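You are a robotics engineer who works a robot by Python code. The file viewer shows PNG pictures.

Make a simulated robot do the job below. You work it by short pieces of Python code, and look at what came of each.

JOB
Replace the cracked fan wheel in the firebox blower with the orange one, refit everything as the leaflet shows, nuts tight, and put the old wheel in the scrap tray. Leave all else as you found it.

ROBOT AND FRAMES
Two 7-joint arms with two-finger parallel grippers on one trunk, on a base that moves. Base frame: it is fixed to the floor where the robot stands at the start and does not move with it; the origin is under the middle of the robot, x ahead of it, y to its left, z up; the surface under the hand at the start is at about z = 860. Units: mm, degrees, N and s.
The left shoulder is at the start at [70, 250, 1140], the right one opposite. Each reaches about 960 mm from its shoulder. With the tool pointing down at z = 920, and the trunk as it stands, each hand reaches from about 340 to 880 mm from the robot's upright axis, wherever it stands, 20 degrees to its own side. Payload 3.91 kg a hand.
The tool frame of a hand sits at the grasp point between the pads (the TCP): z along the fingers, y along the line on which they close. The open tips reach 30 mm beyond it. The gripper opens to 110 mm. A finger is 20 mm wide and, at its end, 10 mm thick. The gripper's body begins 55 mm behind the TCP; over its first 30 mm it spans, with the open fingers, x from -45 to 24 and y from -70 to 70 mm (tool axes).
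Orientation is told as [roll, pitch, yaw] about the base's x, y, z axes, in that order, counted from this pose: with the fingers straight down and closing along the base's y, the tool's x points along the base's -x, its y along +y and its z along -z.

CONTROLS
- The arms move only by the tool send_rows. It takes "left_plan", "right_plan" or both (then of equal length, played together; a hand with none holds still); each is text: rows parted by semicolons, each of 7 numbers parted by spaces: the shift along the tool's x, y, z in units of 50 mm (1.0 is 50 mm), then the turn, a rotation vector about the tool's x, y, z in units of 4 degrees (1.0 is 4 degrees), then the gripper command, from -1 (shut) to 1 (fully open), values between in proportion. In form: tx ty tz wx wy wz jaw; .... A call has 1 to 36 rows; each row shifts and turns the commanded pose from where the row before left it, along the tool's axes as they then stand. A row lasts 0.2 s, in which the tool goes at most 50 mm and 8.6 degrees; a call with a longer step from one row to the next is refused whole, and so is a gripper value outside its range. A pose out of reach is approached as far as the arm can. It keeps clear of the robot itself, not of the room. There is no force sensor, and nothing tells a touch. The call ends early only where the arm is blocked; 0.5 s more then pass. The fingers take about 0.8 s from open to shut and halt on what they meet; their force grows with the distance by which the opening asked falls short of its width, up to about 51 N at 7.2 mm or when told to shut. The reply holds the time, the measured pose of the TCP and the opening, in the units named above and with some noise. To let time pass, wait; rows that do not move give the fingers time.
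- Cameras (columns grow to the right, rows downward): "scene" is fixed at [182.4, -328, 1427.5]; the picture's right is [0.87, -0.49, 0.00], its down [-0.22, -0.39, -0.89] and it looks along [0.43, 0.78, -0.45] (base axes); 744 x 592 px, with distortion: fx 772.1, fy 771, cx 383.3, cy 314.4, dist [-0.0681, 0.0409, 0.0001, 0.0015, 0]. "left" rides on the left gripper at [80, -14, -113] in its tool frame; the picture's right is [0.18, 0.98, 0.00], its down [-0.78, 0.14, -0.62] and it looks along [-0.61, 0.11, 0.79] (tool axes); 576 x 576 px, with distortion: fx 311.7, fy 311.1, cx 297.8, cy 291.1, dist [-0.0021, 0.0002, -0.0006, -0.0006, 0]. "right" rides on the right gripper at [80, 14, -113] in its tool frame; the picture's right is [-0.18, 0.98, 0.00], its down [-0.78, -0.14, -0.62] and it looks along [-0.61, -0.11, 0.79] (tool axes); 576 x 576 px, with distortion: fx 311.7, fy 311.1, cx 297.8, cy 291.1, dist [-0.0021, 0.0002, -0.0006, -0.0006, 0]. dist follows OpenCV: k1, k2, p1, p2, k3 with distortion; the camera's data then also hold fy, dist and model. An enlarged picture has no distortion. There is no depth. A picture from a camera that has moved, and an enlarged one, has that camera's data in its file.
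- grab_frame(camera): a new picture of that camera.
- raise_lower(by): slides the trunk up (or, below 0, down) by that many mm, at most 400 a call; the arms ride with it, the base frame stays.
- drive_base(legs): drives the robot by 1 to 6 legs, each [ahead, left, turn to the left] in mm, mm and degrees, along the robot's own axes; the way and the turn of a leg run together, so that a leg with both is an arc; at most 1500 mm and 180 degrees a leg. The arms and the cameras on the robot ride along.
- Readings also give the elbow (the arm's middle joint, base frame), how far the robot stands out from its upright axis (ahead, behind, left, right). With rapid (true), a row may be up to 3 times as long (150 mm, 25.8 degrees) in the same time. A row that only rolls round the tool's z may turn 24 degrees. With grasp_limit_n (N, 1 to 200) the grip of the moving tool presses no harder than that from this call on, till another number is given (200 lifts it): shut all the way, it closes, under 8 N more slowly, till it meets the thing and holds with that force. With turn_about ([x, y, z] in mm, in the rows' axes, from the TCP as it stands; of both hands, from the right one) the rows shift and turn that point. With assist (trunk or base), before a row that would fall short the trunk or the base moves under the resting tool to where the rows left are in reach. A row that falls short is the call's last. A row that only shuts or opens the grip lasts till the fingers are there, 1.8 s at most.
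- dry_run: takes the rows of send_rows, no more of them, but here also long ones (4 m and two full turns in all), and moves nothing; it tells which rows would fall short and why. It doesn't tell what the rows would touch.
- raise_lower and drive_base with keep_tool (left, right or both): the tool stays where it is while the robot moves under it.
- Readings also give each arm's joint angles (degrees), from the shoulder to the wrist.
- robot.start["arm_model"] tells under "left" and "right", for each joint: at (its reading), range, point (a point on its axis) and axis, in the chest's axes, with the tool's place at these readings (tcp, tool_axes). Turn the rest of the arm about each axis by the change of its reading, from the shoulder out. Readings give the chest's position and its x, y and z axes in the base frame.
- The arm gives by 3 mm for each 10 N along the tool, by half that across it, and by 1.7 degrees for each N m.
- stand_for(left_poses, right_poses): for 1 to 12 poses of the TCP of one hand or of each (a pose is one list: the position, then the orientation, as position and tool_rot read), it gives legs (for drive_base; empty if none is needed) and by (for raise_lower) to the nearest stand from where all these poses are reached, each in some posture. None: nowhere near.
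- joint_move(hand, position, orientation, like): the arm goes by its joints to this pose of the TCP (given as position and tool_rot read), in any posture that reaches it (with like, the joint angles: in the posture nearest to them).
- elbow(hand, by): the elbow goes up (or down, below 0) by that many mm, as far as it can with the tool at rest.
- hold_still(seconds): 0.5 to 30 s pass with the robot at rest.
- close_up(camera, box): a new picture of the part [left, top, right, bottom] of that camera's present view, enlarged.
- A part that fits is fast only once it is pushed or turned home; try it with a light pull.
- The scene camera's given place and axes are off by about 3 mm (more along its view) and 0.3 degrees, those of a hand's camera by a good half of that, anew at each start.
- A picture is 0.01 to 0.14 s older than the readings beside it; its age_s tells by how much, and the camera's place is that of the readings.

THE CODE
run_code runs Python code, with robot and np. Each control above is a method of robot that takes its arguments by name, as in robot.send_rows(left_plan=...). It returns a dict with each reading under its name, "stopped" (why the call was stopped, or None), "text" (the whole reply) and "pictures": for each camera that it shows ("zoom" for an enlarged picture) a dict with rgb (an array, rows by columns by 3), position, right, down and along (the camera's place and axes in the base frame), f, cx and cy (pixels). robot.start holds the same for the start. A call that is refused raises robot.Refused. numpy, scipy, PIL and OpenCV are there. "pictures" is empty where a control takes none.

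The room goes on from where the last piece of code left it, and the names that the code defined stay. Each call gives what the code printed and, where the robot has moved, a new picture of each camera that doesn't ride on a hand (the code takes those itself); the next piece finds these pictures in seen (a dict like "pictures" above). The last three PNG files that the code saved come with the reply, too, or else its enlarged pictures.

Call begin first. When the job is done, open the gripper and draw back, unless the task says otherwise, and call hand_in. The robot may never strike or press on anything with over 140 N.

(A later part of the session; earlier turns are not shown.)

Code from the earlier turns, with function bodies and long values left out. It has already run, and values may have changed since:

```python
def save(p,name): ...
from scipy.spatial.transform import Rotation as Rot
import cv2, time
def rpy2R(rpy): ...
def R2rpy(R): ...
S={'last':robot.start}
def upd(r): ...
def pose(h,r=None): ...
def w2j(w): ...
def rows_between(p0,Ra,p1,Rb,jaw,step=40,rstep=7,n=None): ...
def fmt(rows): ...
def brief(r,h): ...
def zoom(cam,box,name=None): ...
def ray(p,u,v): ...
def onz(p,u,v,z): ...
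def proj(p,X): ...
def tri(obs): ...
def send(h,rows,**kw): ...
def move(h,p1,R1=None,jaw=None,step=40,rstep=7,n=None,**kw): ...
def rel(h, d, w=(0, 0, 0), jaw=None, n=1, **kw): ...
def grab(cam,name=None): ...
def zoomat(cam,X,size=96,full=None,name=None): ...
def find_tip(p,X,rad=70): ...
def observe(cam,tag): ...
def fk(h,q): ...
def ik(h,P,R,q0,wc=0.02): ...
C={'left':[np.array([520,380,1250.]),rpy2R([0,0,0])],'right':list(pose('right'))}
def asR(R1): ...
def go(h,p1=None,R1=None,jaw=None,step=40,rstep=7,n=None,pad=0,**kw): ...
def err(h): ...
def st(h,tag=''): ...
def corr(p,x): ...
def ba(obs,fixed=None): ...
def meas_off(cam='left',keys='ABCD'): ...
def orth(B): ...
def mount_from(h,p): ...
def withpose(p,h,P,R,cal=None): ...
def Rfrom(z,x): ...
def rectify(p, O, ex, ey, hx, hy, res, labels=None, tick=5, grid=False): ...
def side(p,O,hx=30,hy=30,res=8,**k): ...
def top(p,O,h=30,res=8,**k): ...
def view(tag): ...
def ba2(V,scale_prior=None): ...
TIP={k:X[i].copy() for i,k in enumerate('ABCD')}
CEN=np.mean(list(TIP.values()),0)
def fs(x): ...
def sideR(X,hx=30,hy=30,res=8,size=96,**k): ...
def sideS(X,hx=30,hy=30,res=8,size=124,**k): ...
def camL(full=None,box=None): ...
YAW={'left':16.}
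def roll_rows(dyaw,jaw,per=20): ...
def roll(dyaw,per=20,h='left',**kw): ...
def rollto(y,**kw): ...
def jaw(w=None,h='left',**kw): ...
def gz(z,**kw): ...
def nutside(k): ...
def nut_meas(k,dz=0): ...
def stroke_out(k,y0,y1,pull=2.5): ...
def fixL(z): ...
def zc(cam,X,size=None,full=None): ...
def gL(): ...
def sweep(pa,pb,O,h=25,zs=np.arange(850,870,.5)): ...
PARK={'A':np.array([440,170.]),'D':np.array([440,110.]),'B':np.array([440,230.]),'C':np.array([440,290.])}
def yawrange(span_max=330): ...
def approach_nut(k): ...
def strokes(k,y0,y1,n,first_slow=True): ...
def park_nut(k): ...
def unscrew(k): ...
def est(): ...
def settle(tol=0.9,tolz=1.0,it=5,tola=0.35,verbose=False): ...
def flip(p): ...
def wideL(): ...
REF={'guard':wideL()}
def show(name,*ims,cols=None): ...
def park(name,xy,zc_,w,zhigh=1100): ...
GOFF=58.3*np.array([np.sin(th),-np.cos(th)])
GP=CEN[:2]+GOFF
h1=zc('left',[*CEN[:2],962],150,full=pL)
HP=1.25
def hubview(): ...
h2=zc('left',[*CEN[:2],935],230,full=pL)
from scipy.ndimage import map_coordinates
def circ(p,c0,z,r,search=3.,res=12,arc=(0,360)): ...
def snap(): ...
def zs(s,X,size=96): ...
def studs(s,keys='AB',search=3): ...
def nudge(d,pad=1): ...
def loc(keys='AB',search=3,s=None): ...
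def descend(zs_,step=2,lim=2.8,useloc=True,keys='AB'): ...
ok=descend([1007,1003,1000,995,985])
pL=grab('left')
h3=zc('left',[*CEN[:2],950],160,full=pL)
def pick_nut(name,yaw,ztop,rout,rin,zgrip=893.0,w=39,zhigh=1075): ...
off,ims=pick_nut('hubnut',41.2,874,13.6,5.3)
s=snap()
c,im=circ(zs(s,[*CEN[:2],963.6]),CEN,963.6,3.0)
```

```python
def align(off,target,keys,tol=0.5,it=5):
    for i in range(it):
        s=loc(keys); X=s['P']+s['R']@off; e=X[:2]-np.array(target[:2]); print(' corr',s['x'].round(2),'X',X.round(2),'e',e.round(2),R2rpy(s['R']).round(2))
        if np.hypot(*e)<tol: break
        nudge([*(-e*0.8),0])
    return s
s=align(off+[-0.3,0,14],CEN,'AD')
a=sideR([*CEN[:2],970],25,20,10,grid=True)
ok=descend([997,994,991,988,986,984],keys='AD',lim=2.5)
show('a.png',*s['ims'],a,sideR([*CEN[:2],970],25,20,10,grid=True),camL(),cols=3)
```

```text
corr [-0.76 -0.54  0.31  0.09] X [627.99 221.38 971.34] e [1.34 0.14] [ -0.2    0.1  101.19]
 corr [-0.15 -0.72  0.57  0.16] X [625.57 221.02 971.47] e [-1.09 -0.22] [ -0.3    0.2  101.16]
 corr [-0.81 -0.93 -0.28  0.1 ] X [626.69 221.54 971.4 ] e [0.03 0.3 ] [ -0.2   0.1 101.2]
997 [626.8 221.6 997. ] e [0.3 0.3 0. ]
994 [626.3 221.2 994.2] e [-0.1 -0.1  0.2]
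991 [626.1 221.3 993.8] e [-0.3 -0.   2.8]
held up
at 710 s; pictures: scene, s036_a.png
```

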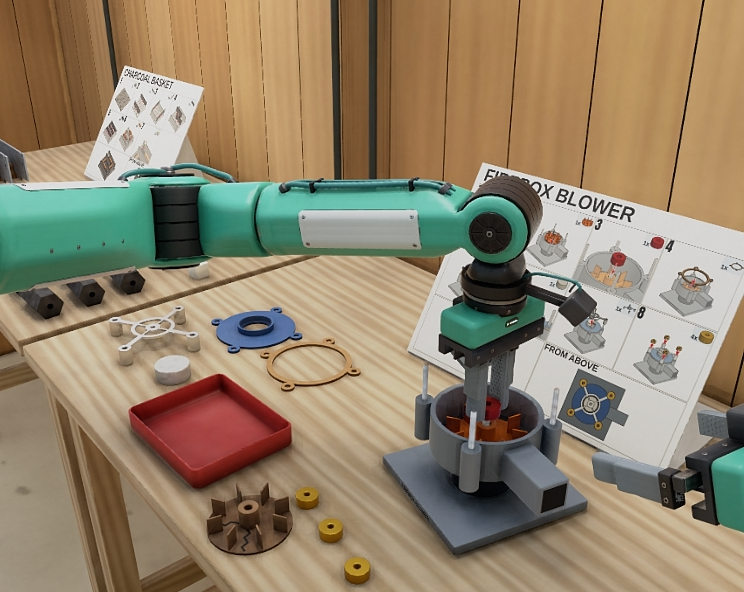

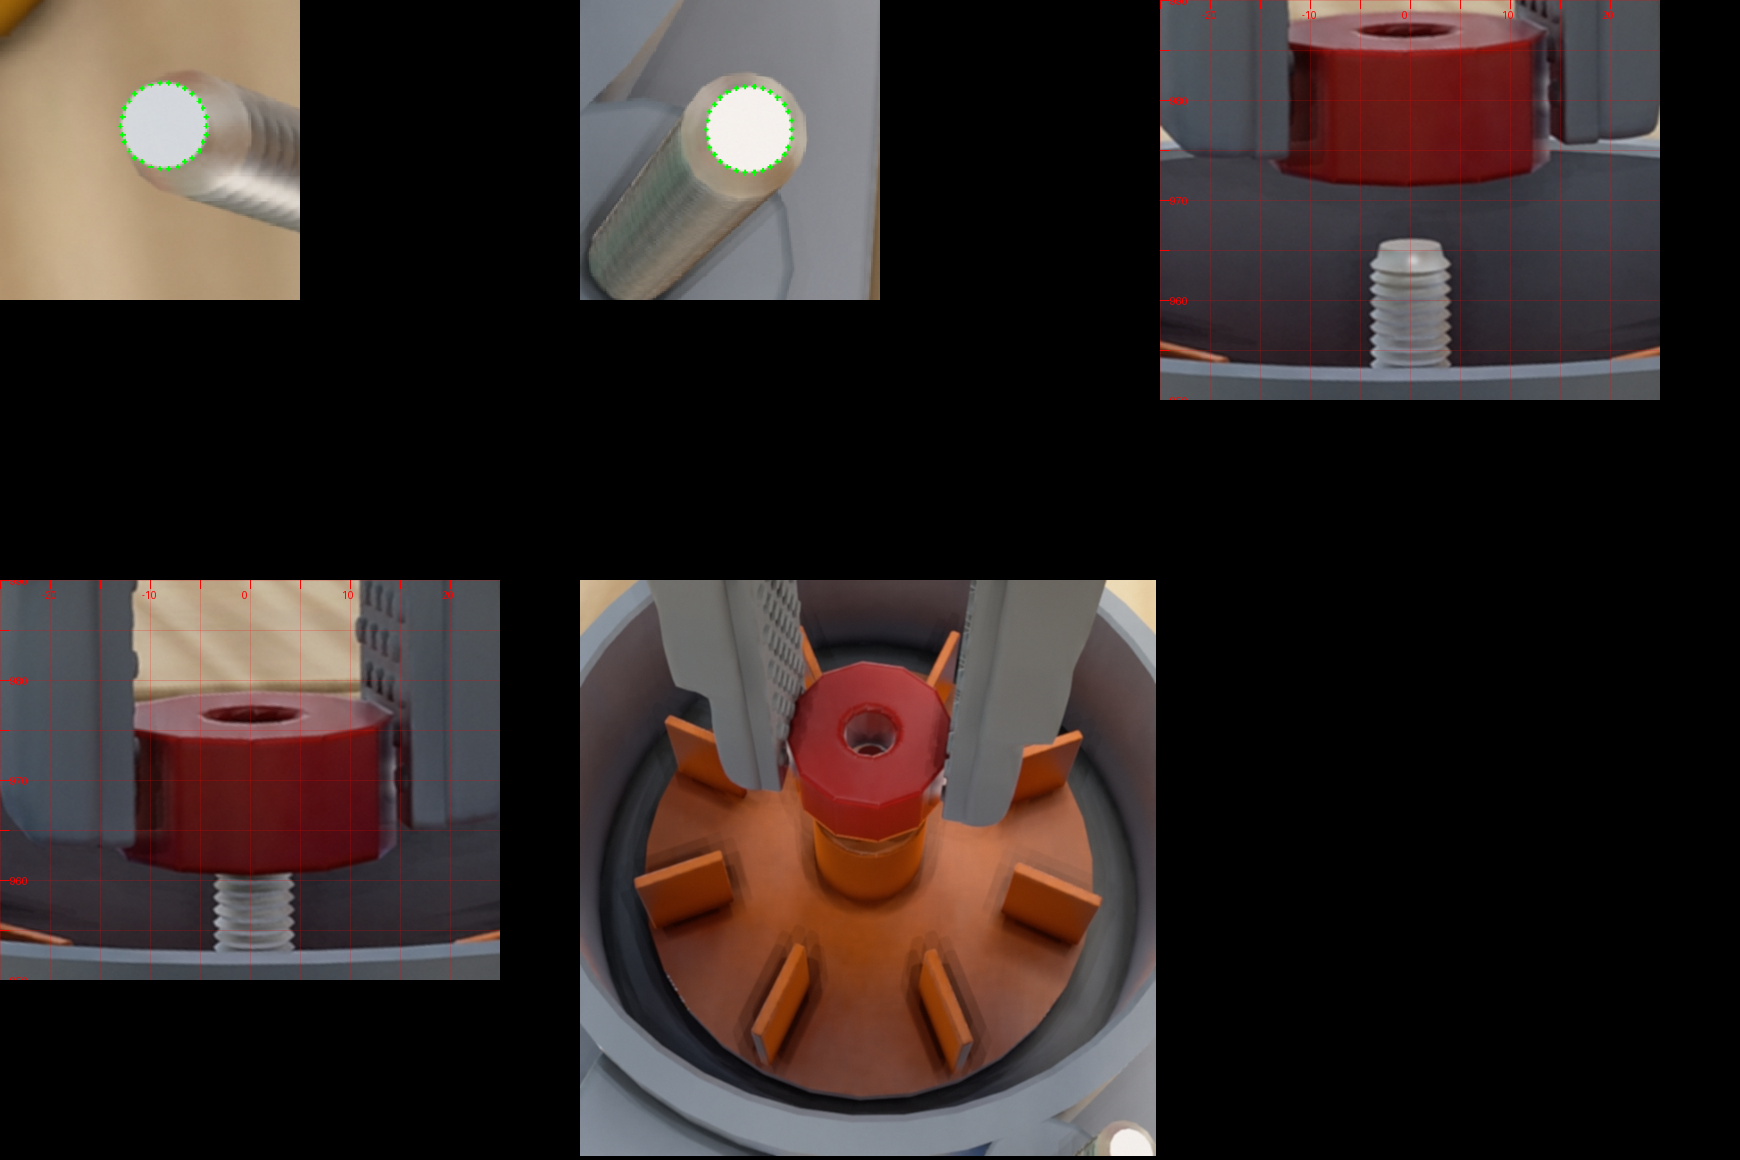

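```python
ims=[]
for i in range(3):
    roll(-10,per=5); s=loc('AD'); print(YAW['left'],s['P'].round(2),(s['P']-C['left'][0]).round(1),err('left')[1].round(1)); ims.append(sideR([*CEN[:2],970],25,20,10,grid=True))
show('a.png',*ims,camL(),cols=3)
```

```text
91.2 [626.02 221.56 990.75] [-0.4  0.3 -0.3] [ 0.1 -0.2 -0.1]
81.2 [626.74 221.48 990.95] [ 0.3  0.2 -0.1] [0.2 0.1 0.2]
71.2 [626.28 221.51 991.69] [-0.2  0.2  0.7] [-0.  -0.3 -0.3]
at 712 s; pictures: scene, s037_a.png
```

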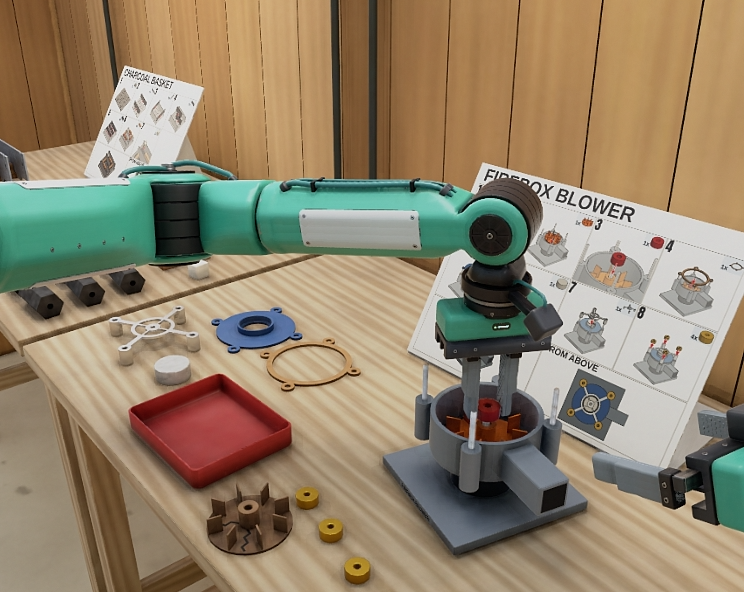

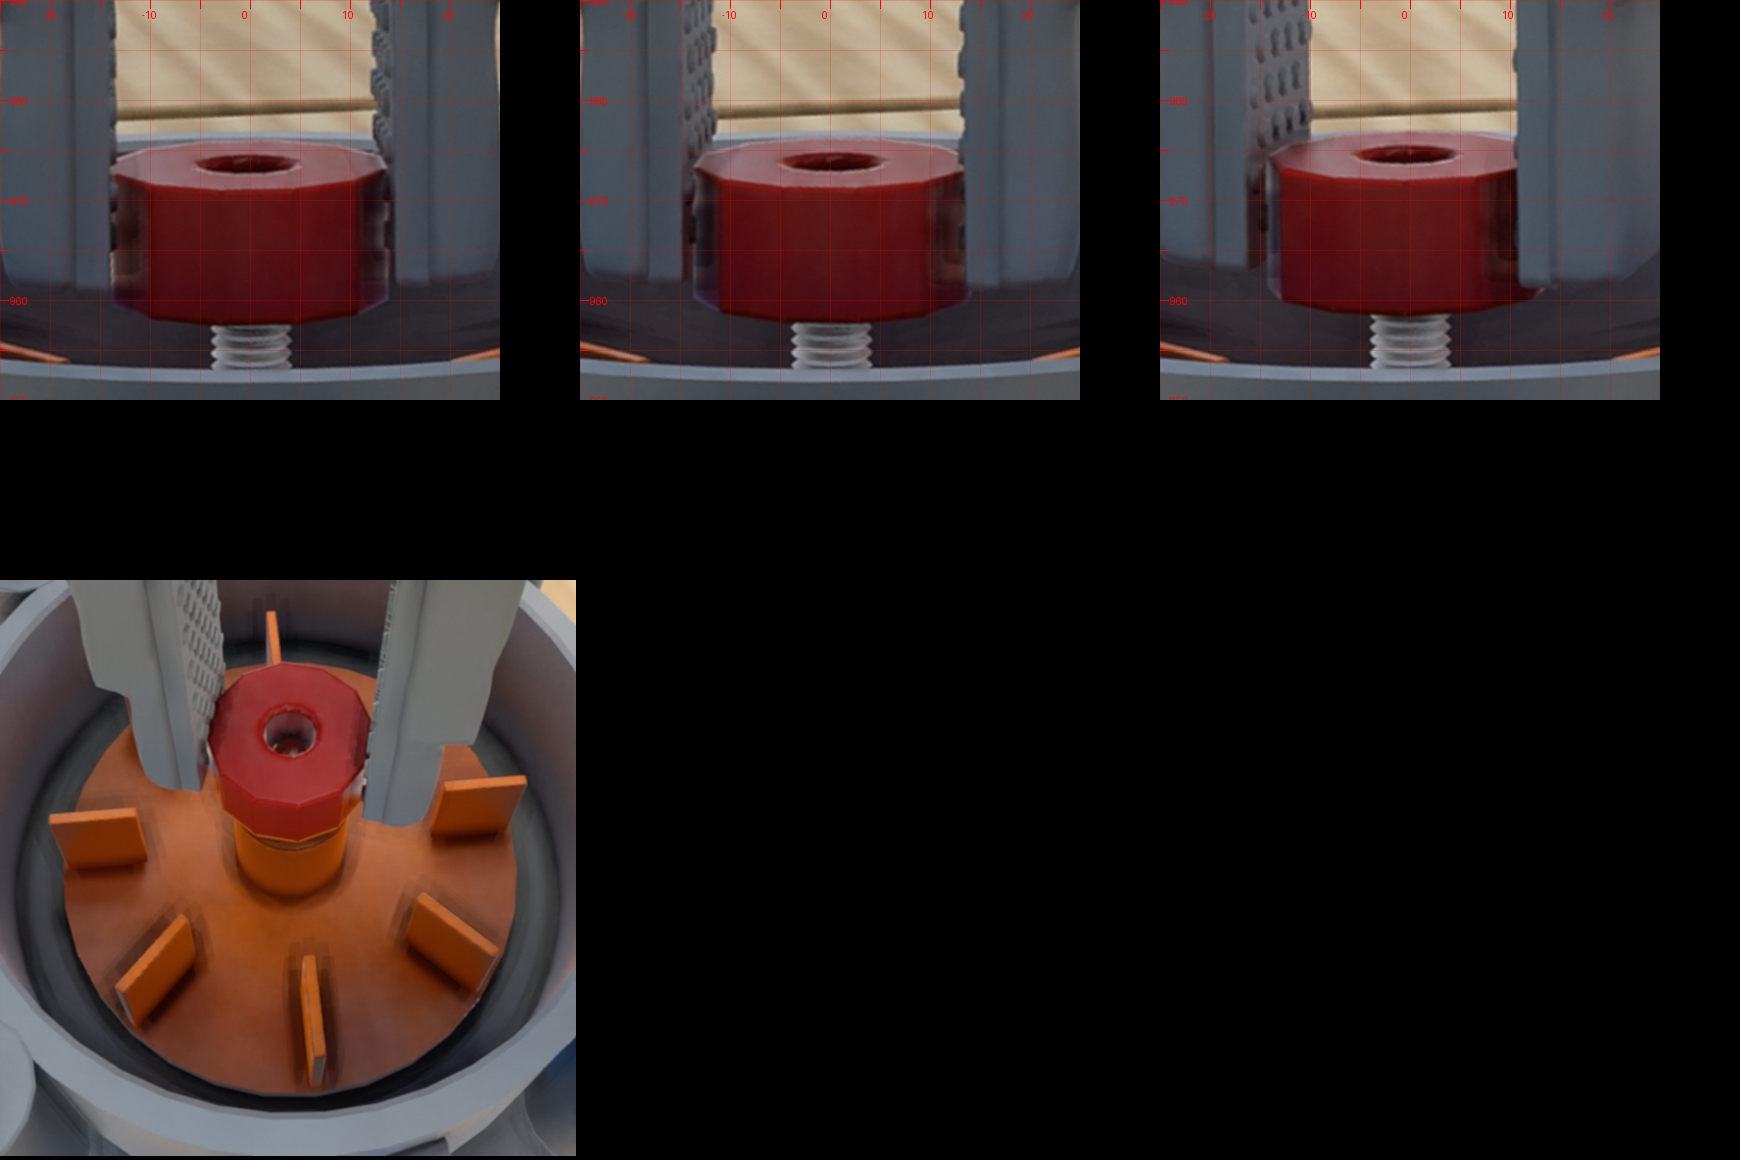

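```python
rollto(101.2,per=10)
descend([988,986,984.5,983],keys='AD',lim=2.4)
a=hubview()
def zlog(tag=''):
    P=est()[0]; print(tag,'yaw %.1f'%YAW['left'],'P',P.round(1),'e',(P-C['left'][0]).round(1),'lag',err('left')[1][2].round(1),'w',S['last']['left_gripper_width'])
for i in range(5):
    roll(-60,per=12); zlog()
HIN=[300.]
z0=est()[0][2]; gz(z0+3.5,pad=1); zlog('pull')
show('a.png',a,sideS([*CEN[:2],955],50,36,7,grid=True),camL(),cols=3)
```

```text
988 [626.  221.3 987.7] e [-0.4  0.  -0.3]
986 [626.3 221.6 986.6] e [-0.1  0.3  0.6]
984.5 [626.2 221.9 985.6] e [-0.2  0.6  1.1]
983 [626.2 221.9 985.6] e [-0.3  0.6  2.6]
held up
 yaw 41.2 P [626.9 221.1 984.1] e [ 0.5 -0.2  1.1] lag 0.0 w 26.0
 yaw -18.8 P [627.9 220.9 985.5] e [ 1.4 -0.4  2.5] lag -0.3 w 26.0
 yaw -78.8 P [627.  220.7 985.3] e [ 0.5 -0.6  2.3] lag -0.2 w 26.0
 yaw -138.8 P [626.2 221.1 984.3] e [-0.3 -0.2  1.3] lag -0.1 w 26.0
 yaw -198.8 P [625.8 221.8 984.3] e [-0.6  0.5  1.3] lag 0.1 w 26.0
pull yaw -198.8 P [625.9 221.8 984.4] e [-0.6  0.5 -3.4] lag 0.0 w 26.0
at 722 s; pictures: scene, s038_a.png
```

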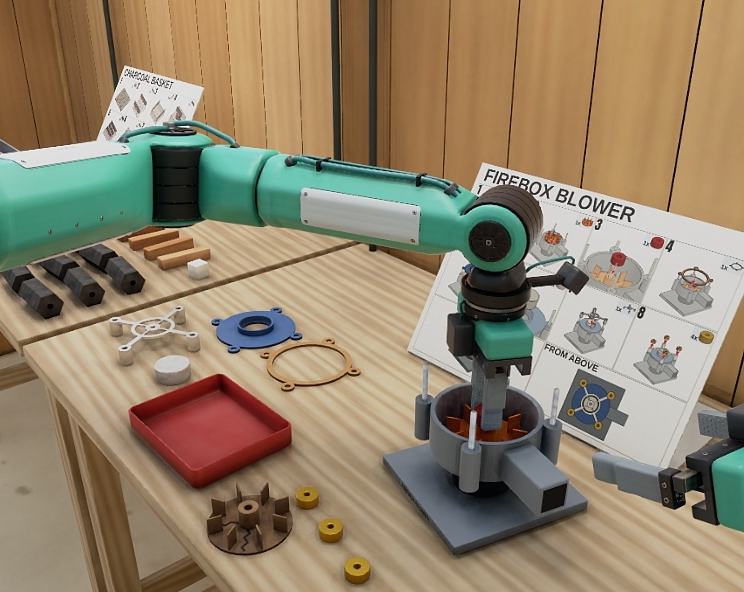

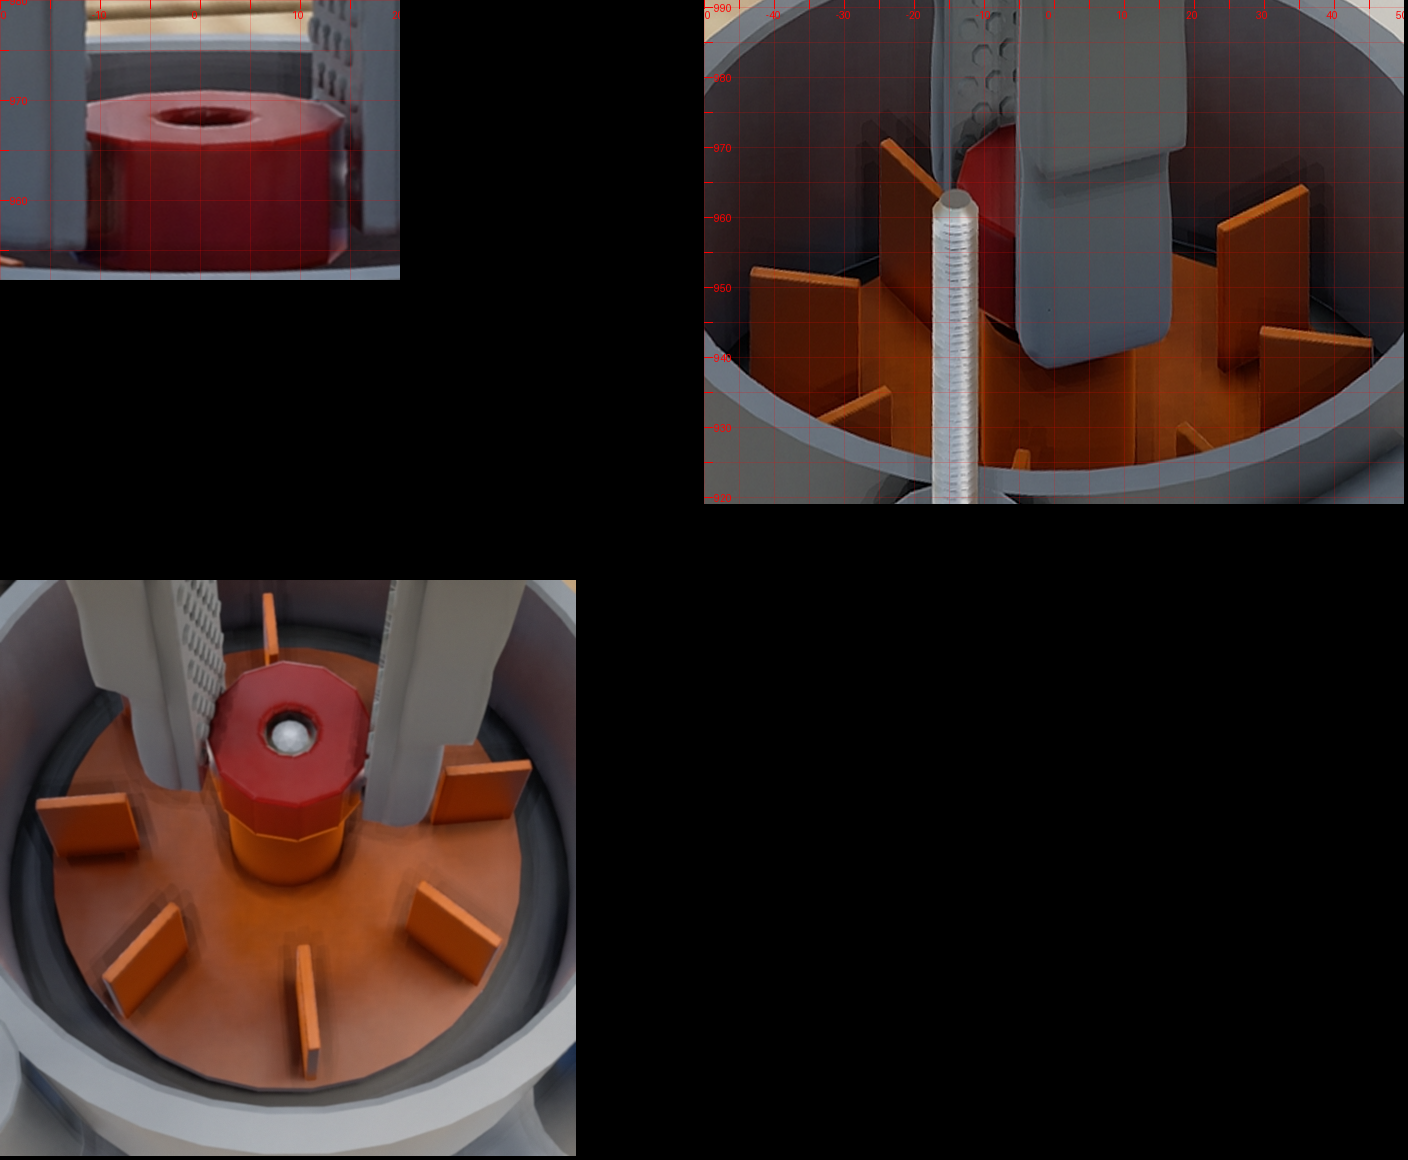

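```python
gz(984.4)
for i in range(3):
    jaw(37); rollto(101.2,per=24); go('left',[*CEN[:2],981+(1440-HIN[0]-150)/360*HP],pad=1); settle(tol=1.0,tolz=1.2,it=3); jaw()
    for j in range(3): roll(-100,per=20); zlog()
    HIN[0]+=300
jaw(37); rollto(101.2,per=24); go('left',[*CEN[:2],981.3],pad=1); settle(tol=0.8,tolz=1.0,it=3); jaw()
ims=[hubview(),camL()]
def creep(maxdeg,step,laglim):
    done=0
    while done<maxdeg:
        r=roll(-step,per=5); done+=step; lag=err('left')[1][2]
        print('%d:%.1f/%.1f'%(done,lag,S['last']['left_gripper_width']),end=' ')
        if lag>laglim or r['stopped']: break
    print(); return done,lag
d,lag=creep(290,10,0.9); HIN[0]+=d; print(HIN)
ims+=[sideS([*CEN[:2],955],50,36,7,grid=True),camL()]
show('a.png',*ims,cols=2)
```

```text
yaw 1.2 P [626.7 221.6 985.4] e [0.1 0.4 1. ] lag -0.2 w 26.0
 yaw -98.8 P [626.3 221.  983.8] e [-0.3 -0.2 -0.7] lag -0.3 w 26.0
 yaw -198.8 P [625.4 222.2 983.7] e [-1.2  0.9 -0.8] lag 0.1 w 26.0
 yaw 1.2 P [625.5 221.  982.9] e [-1.1 -0.3 -0.5] lag -0.0 w 26.2
 yaw -98.8 P [626.5 221.7 982.4] e [-0.2  0.5 -1. ] lag -0.3 w 26.2
 yaw -198.8 P [627.5 221.5 981.3] e [ 0.9  0.3 -2.1] lag -0.4 w 26.2
 yaw 1.2 P [628.1 222.3 982.9] e [1.4 1.  0.5] lag -0.2 w 26.2
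 yaw -98.8 P [626.6 220.8 982.5] e [-0.  -0.5  0.2] lag 0.1 w 26.2
 yaw -198.8 P [626.3 220.9 981.5] e [-0.4 -0.3 -0.9] lag -0.0 w 26.2
10:0.2/26.1 20:-0.0/26.1 30:0.2/26.1 40:0.3/26.1 50:-0.1/26.1 60:0.2/26.1 70:-0.1/26.1 80:0.1/26.1 90:0.1/26.1 100:-0.1/26.1 110:-0.0/26.1 120:0.1/26.1 130:0.2/26.1 140:-0.0/26.1 150:0.2/26.1 160:-0.1/26.1 170:0.0/26.1 180:0.1/26.1 190:0.2/26.1 200:0.0/26.1 210:0.1/26.1 220:0.4/26.1 230:0.4/26.1 240:0.5/26.1 250:1.4/26.7 
[1450.0]
at 778 s; pictures: scene, s039_a.png
```

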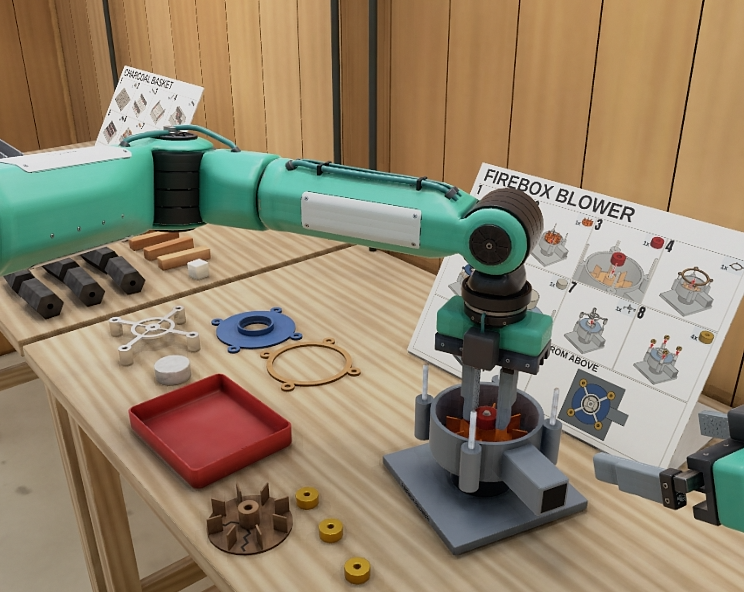

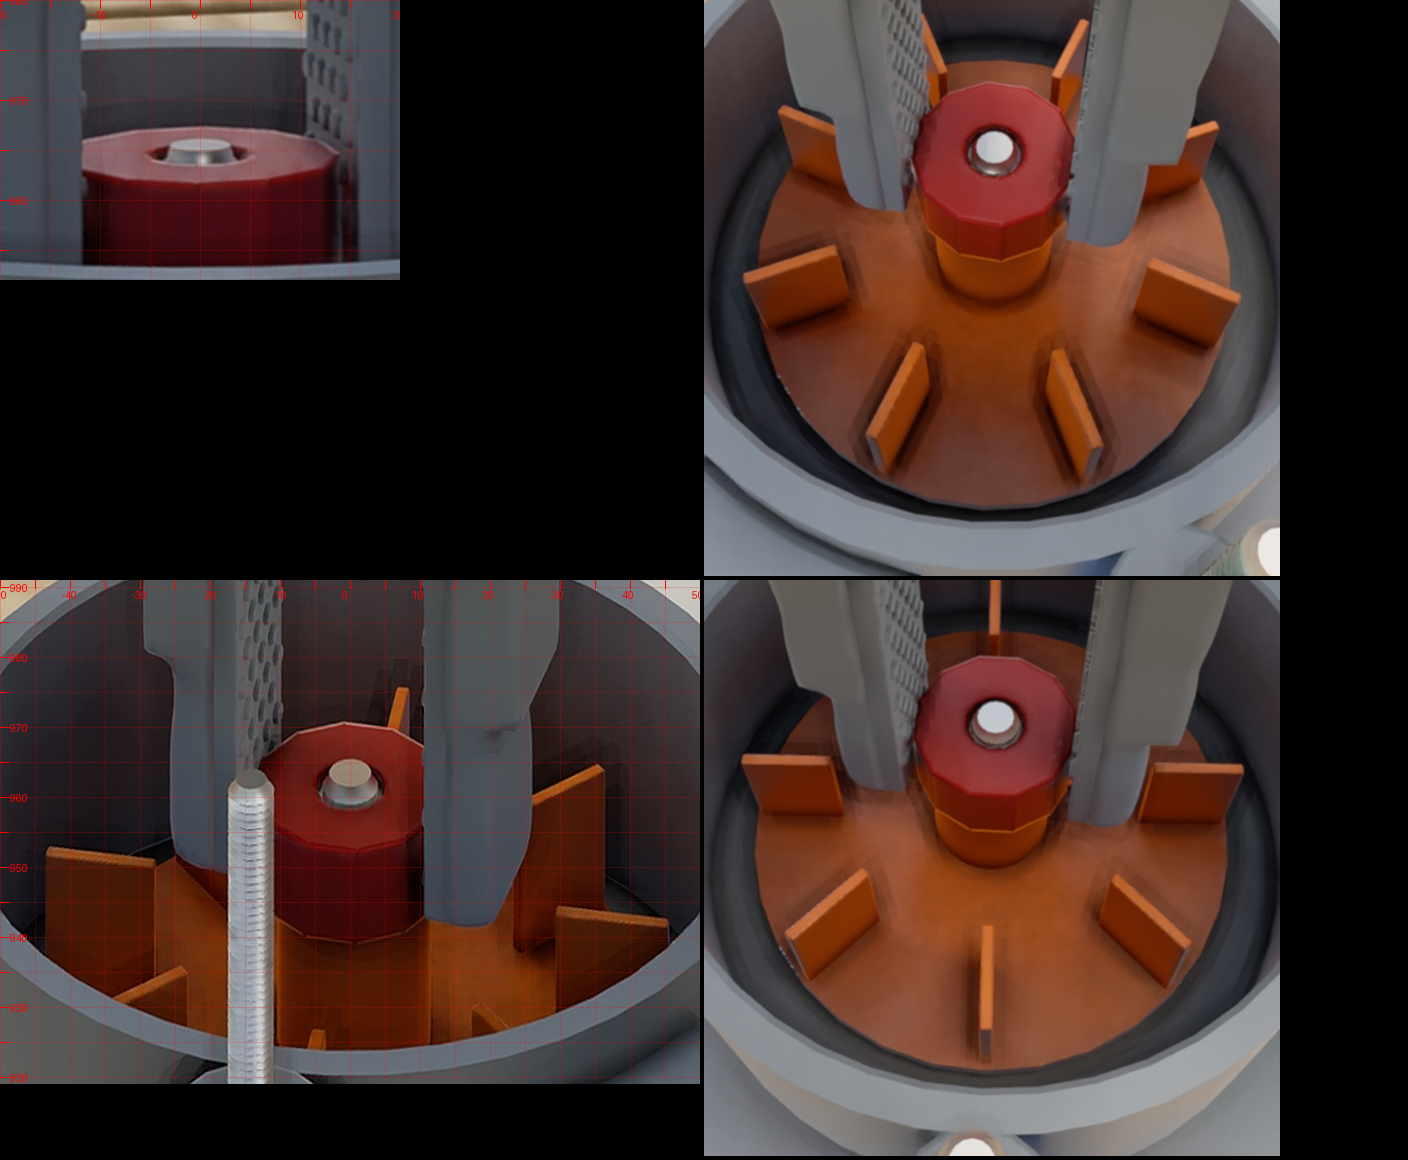

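```python
def poly(p,c0,z,Rc,search=1.5,res=12):
    h=Rc+search+2
    im=rectify(p,[c0[0],c0[1],z],[1,0,0],[0,1,0],h,h,res); f=cv2.GaussianBlur(im.astype('f4'),(0,0),1.2); n=im.shape[0]
    t=np.linspace(-0.45,0.45,9); ap=Rc*np.cos(np.radians(15)); L=2*Rc*np.sin(np.radians(15))
    def score(x):
        a=np.radians(x[2]+15+30*np.arange(12))[:,None]; g=[]
        for q in (ap+x[3]-0.2,ap+x[3]+0.2):
            X=x[0]+q*np.cos(a)-t*L*np.sin(a); Y=x[1]+q*np.sin(a)+t*L*np.cos(a)
            g.append(np.stack([map_coordinates(f[...,c],[n/2-.5-Y*res,n/2-.5+X*res],order=1,mode='nearest') for c in range(3)],-1))
        return -np.linalg.norm(g[0]-g[1],axis=-1).clip(0,60).mean()
    from scipy.optimize import minimize
    cands=sorted([(score([dx,dy,a,0]),dx,dy,a) for dx in np.arange(-search,search+.1,0.5) for dy in np.arange(-search,search+.1,0.5) for a in range(0,30,6)])[:3]
    best=min([minimize(score,[c[1],c[2],c[3],0],method='Nelder-Mead',options=dict(initial_simplex=np.array([c[1],c[2],c[3],0])+np.vstack([np.zeros(4),np.diag([.3,.3,3,.15])]),xatol=0.02,fatol=0.01)) for c in cands],key=lambda r:r.fun).x
    im=im.copy()
    for a in np.radians(best[2]+30*np.arange(12)): cv2.circle(im,(int(round(n/2-.5+(best[0]+(Rc+best[3])*np.cos(a))*res)),int(round(n/2-.5-(best[1]+(Rc+best[3])*np.sin(a))*res))),2,(0,255,0),-1)
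    return np.array(c0[:2])+best[:2],(best[2]+15)%30-15,im
def nut_angle(c,z,Rc):
    s=snap(); return poly(zs(s,[*c[:2],z]),c,z,Rc)
c,a,im1=nut_angle(CEN,962,13.9); print('angle',a)
d,lag=creep(6,3,3.0)
c,a,im2=nut_angle(CEN,962,13.9); print('angle',a)
jaw(37); c,a,im3=nut_angle(CEN,962,13.9); print('angle released',a); print('orig',poly(h2 if False else h1,CEN,962,13.9)[:2])
show('a.png',im1,im2,im3,sideS([*CEN[:2],955],50,36,7,grid=True),cols=2)
```

```text
angle -5.96882349132683
3:1.3/26.6 6:1.2/26.7 
angle -5.599980710864678
angle released -3.746848116861578
orig (array([626.43, 220.76]), np.float64(-3.2963406413961867))
at 779 s; pictures: scene, s040_a.png
```

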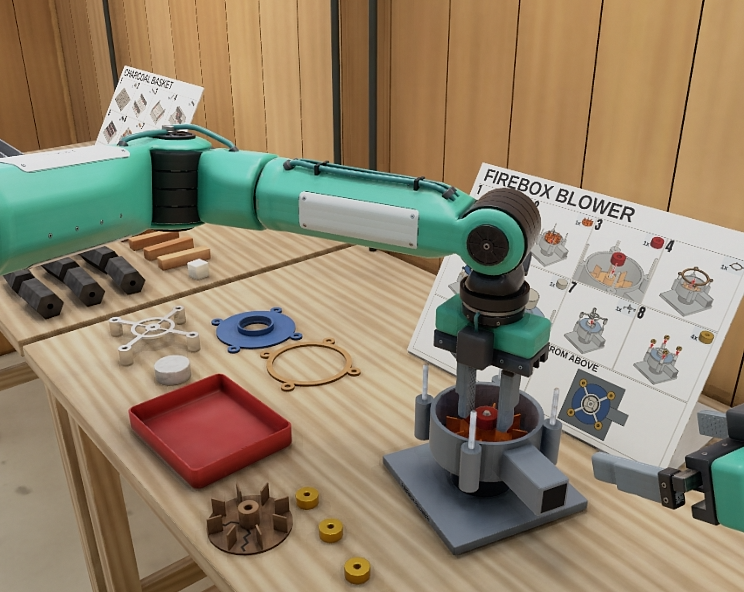

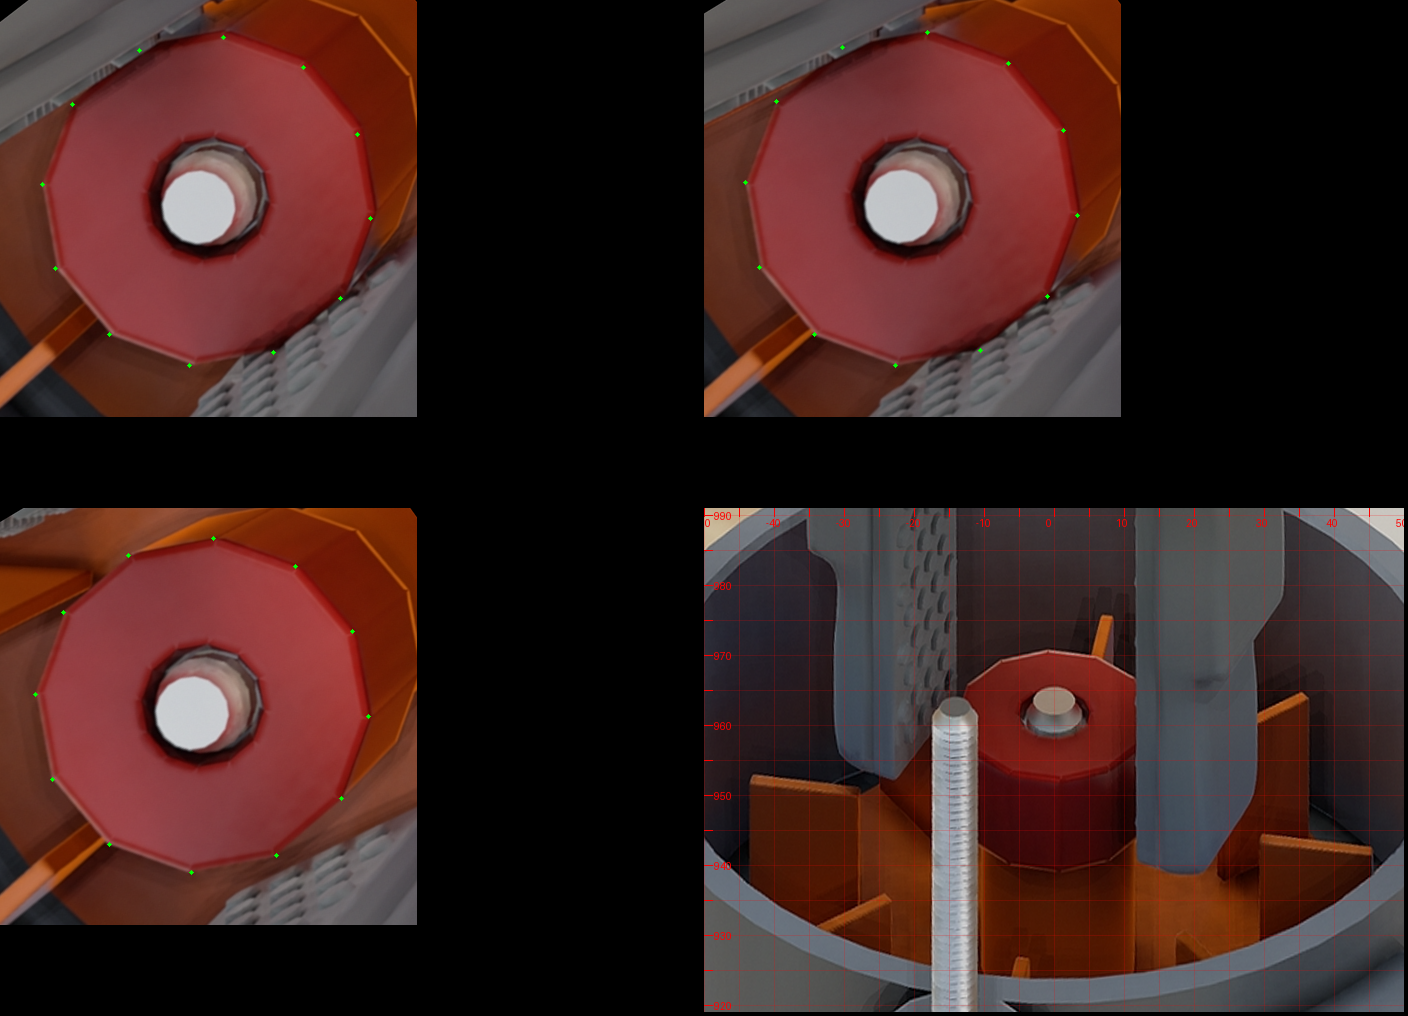

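```python
gz(1060,step=12); rollto(-4,per=24); gz(1080)
print(REF['gasket_park'][0])
go('left',[566,512,1080],jaw=w2j(22)); gz(930,step=30,pad=1); settle()
GC=np.array([566,512])-GOFF
def holes(s,cen,z,rs,keys='AB',search=4,yaw=0):
    out=[];ims=[];Rz=Rot.from_euler('z',yaw,degrees=True).as_matrix()[:2,:2]
    for k in keys:
        c0=np.array(cen[:2])+Rz@(TIP[k][:2]-CEN[:2]); c,im=circ(zs(s,[*c0,z],110),c0,z,rs,search); out.append(c); ims.append(im)
    out=np.array(out); M=np.array([TIP[k][:2]-CEN[:2] for k in keys])
    a=out-out.mean(0); b=M-M.mean(0); ang=np.arctan2((b[:,0]*a[:,1]-b[:,1]*a[:,0]).sum(),(a*b).sum()); sc_=np.sqrt((a*a).sum()/(b*b).sum())
    Rz=np.array([[np.cos(ang),-np.sin(ang)],[np.sin(ang),np.cos(ang)]])
    return out.mean(0)-Rz@M.mean(0),np.degrees(ang),sc_,out,ims
s=snap(); c,ang,scl,o,ims=holes(s,GC,864,[9.4,4.6],'AB'); print('centre',c,'ang',ang,'scale',scl,'grip',c+GOFF,'tool',s['P'])
show('a.png',*ims,flip(grab('left')))
```

```text
[566.47 512.74 889.7 ]
centre [570.05 570.4 ] ang -0.5069808934523251 scale 1.0021449503848403 grip [566.07 512.23] tool [566.29 512.2  930.52]
at 790 s; pictures: scene, s041_a.png
```

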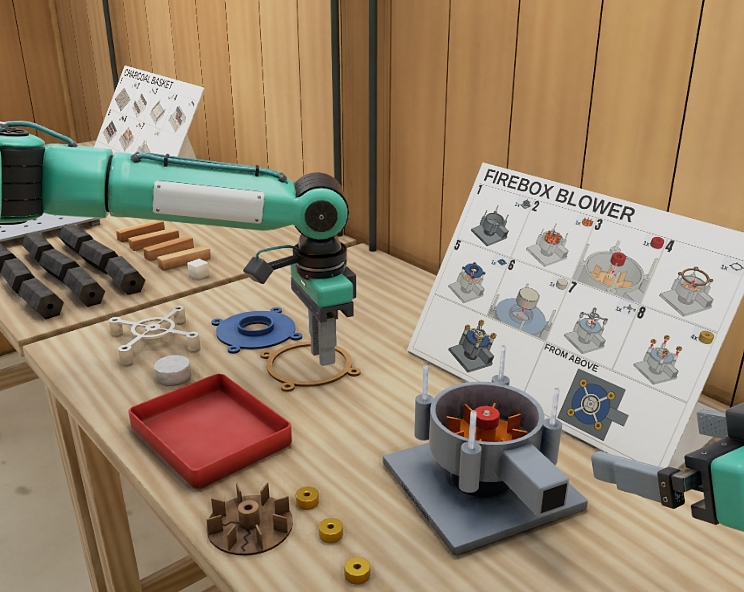

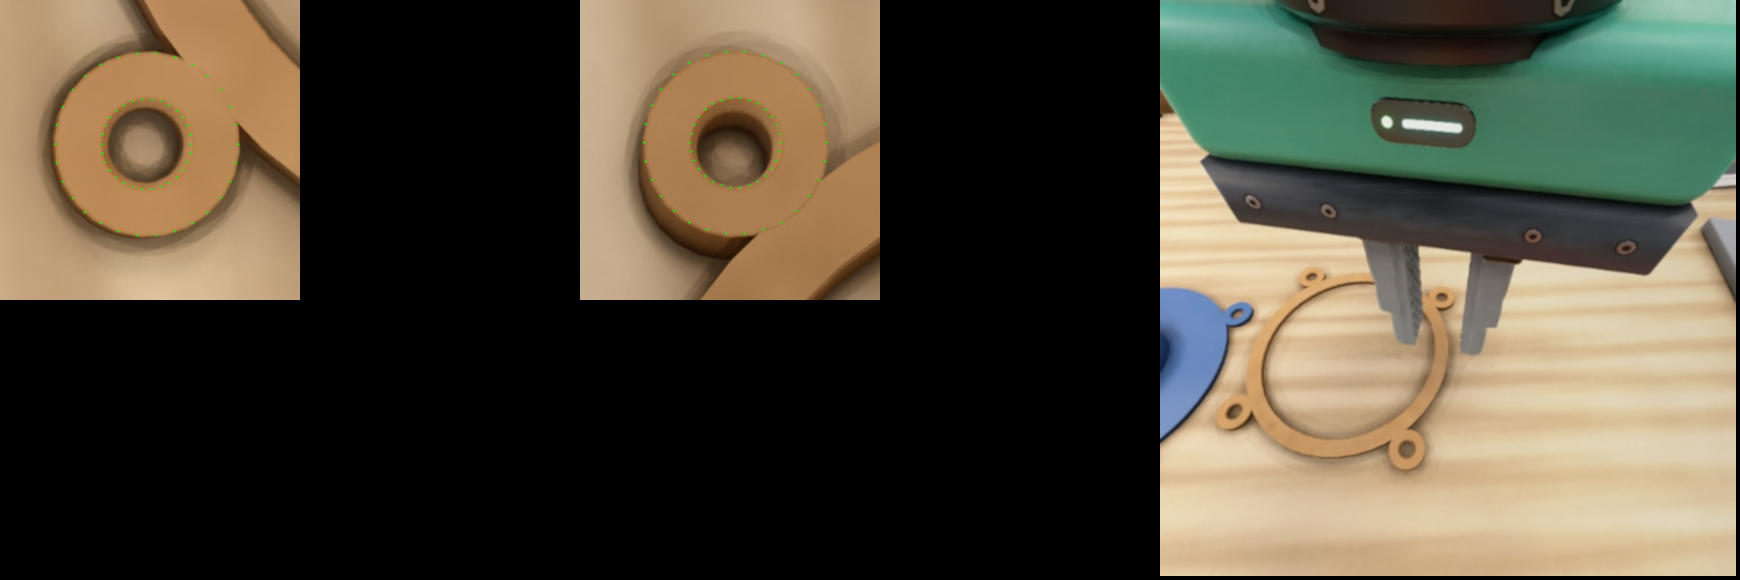

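```python
gz(895,step=8,pad=1); gz(891,pad=1); print(est()[0]); gz(889,pad=1); print(est()[0])
jaw(grasp_limit_n=40); st('left'); a=flip(wideL())
gz(900,step=2,pad=1); st('left'); b=sideS([570,570,870],85,50,4.4,size=150)
show('a.png',a,flip(wideL()),flip(REF['gasket_hover'][1]),b,cols=3)
```

```text
[567.25 512.05 890.37]
[567.25 512.04 890.14]
 left t=793 [567.7, 512.3, 890.0] [-0.1, 0.0, -4.0] w 8.0 err [1.7 0.3 1. ] [-0.1  0.  -0. ] j7 15.8 
 left t=794 [564.8, 512.4, 900.3] [-0.2, 0.1, -4.0] w 8.0 err [-1.2  0.4  0.3] [-0.2  0.1  0. ] j7 16.0
at 794 s; pictures: scene, s042_a.png
```

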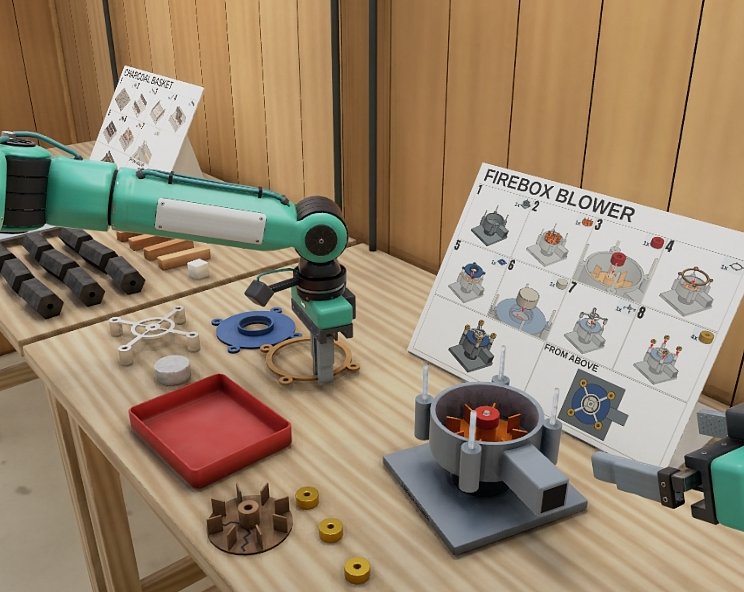

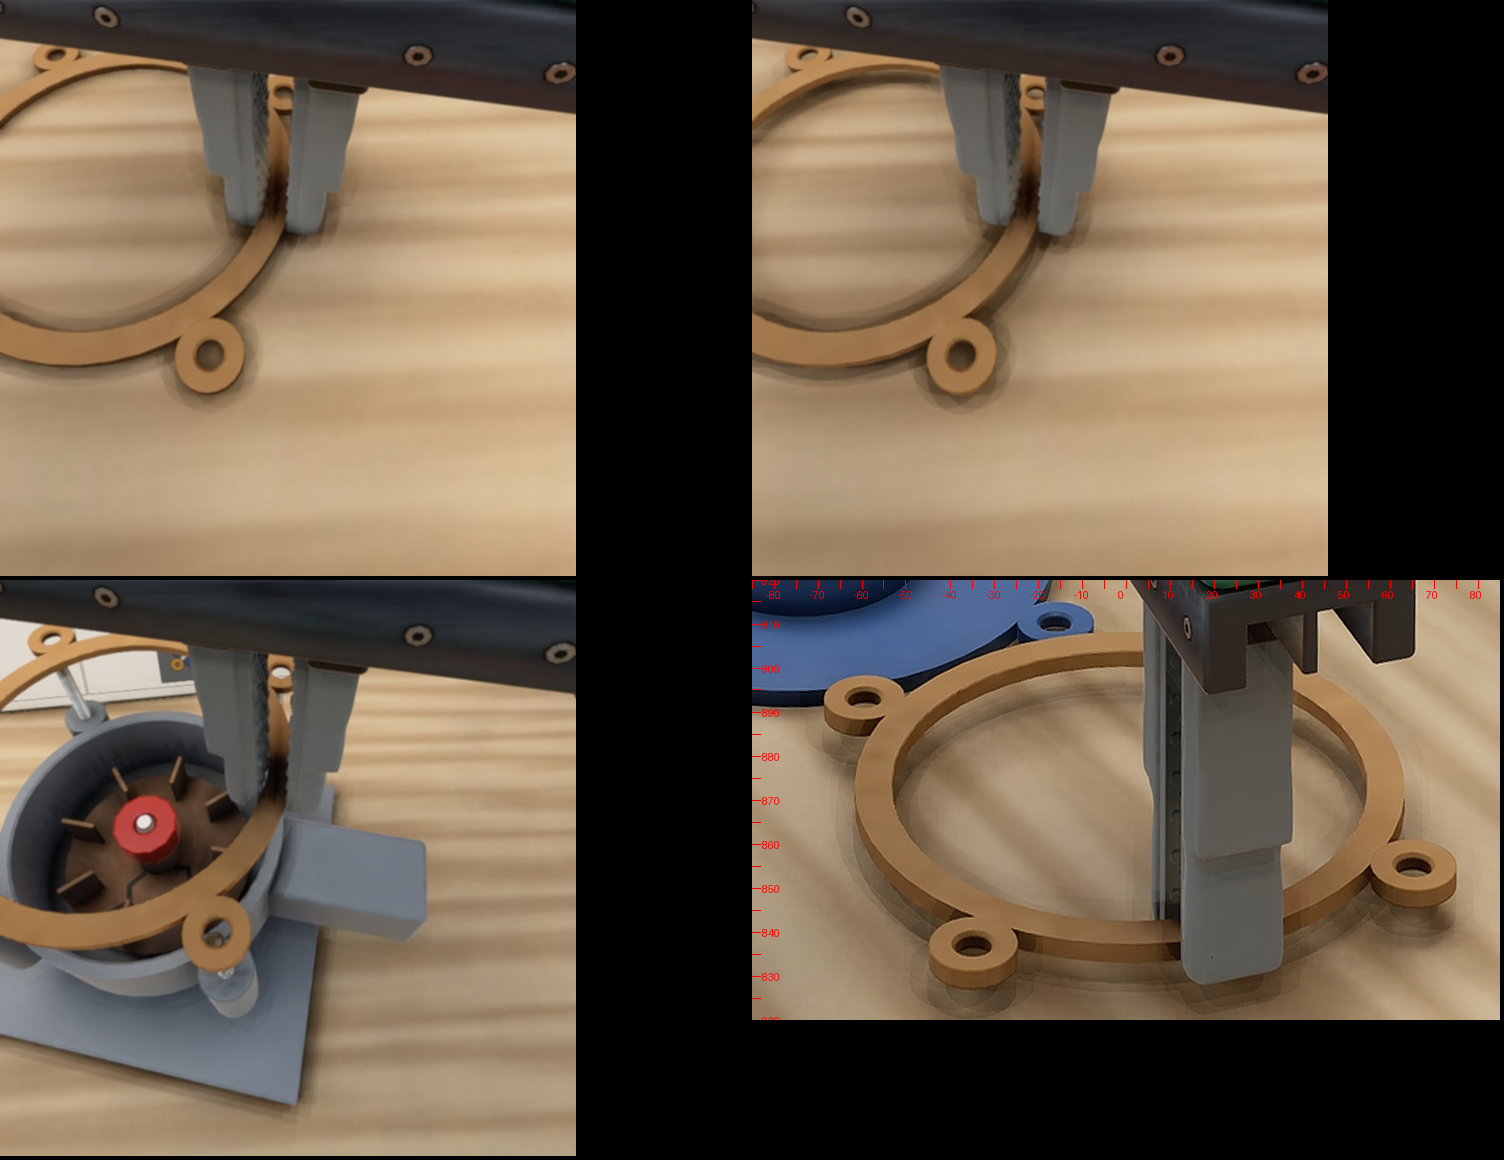

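```python
TIP['S']=np.array([*CEN[:2],963.6])
def studs(s,keys='AB',search=3):
    out=[];ims=[]
    for k in keys:
        c,im=circ(zs(s,TIP[k]),TIP[k],TIP[k][2],3.0 if k=='S' else 2.0,search); out.append(c-TIP[k][:2]); ims.append(im)
    return np.array(out),ims
gz(940,step=10,pad=1)
s=snap(); zt=s['P'][2]-26.1; c,ang,scl,o,ims=holes(s,s['P'][:2]-GOFF,zt,[9.4,4.6],'ABC',yaw=0); print('centre',c,'ang',ang,'scale',scl,o)
for kk in ('AB','AC'):
    print(kk,holes(s,s['P'][:2]-GOFF,zt,[9.4,4.6],kk)[:3])
GH={k:s['R'].T@(np.r_[o[i],zt]-s['P']) for i,k in enumerate('ABC')}; print(GH)
gz(1085,step=20); go('left',[*GP,1085],step=20); gz(1062,step=10,pad=1); settle()
s=loc('BS'); print(s['x'],s['P'],R2rpy(s['R']))
for k in GH: print(k,(s['P']+s['R']@GH[k]-TIP[k]).round(2))
show('a.png',*ims,*s['ims'],flip(grab('left')),cols=3)
```

```text
centre [569.64 570.46] ang -2.1416277953719223 scale 1.003028616844842 [[514.4  525.68]
 [525.06 625.71]
 [624.91 615.  ]]
AB (array([569.57, 570.38]), np.float64(-2.182469238947765), np.float64(1.0048368720155296))
AC (array([569.64, 570.36]), np.float64(-2.092139847946725), np.float64(1.0029531339683433))
{'A': array([51.46,  9.61, 26.07]), 'B': array([ 47.81, 110.14,  25.72]), 'C': array([-52.54, 106.42,  25.73])}
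[ 0.04 -0.04  0.89  0.15] [ 622.74  162.98 1062.6 ] [-0.2  -0.2  -3.75]
A [-1.15  1.12 28.02]
B [ 2.26  1.32 28.04]
C [ 2.11 -2.09 28.39]
at 804 s; pictures: scene, s043_a.png
```

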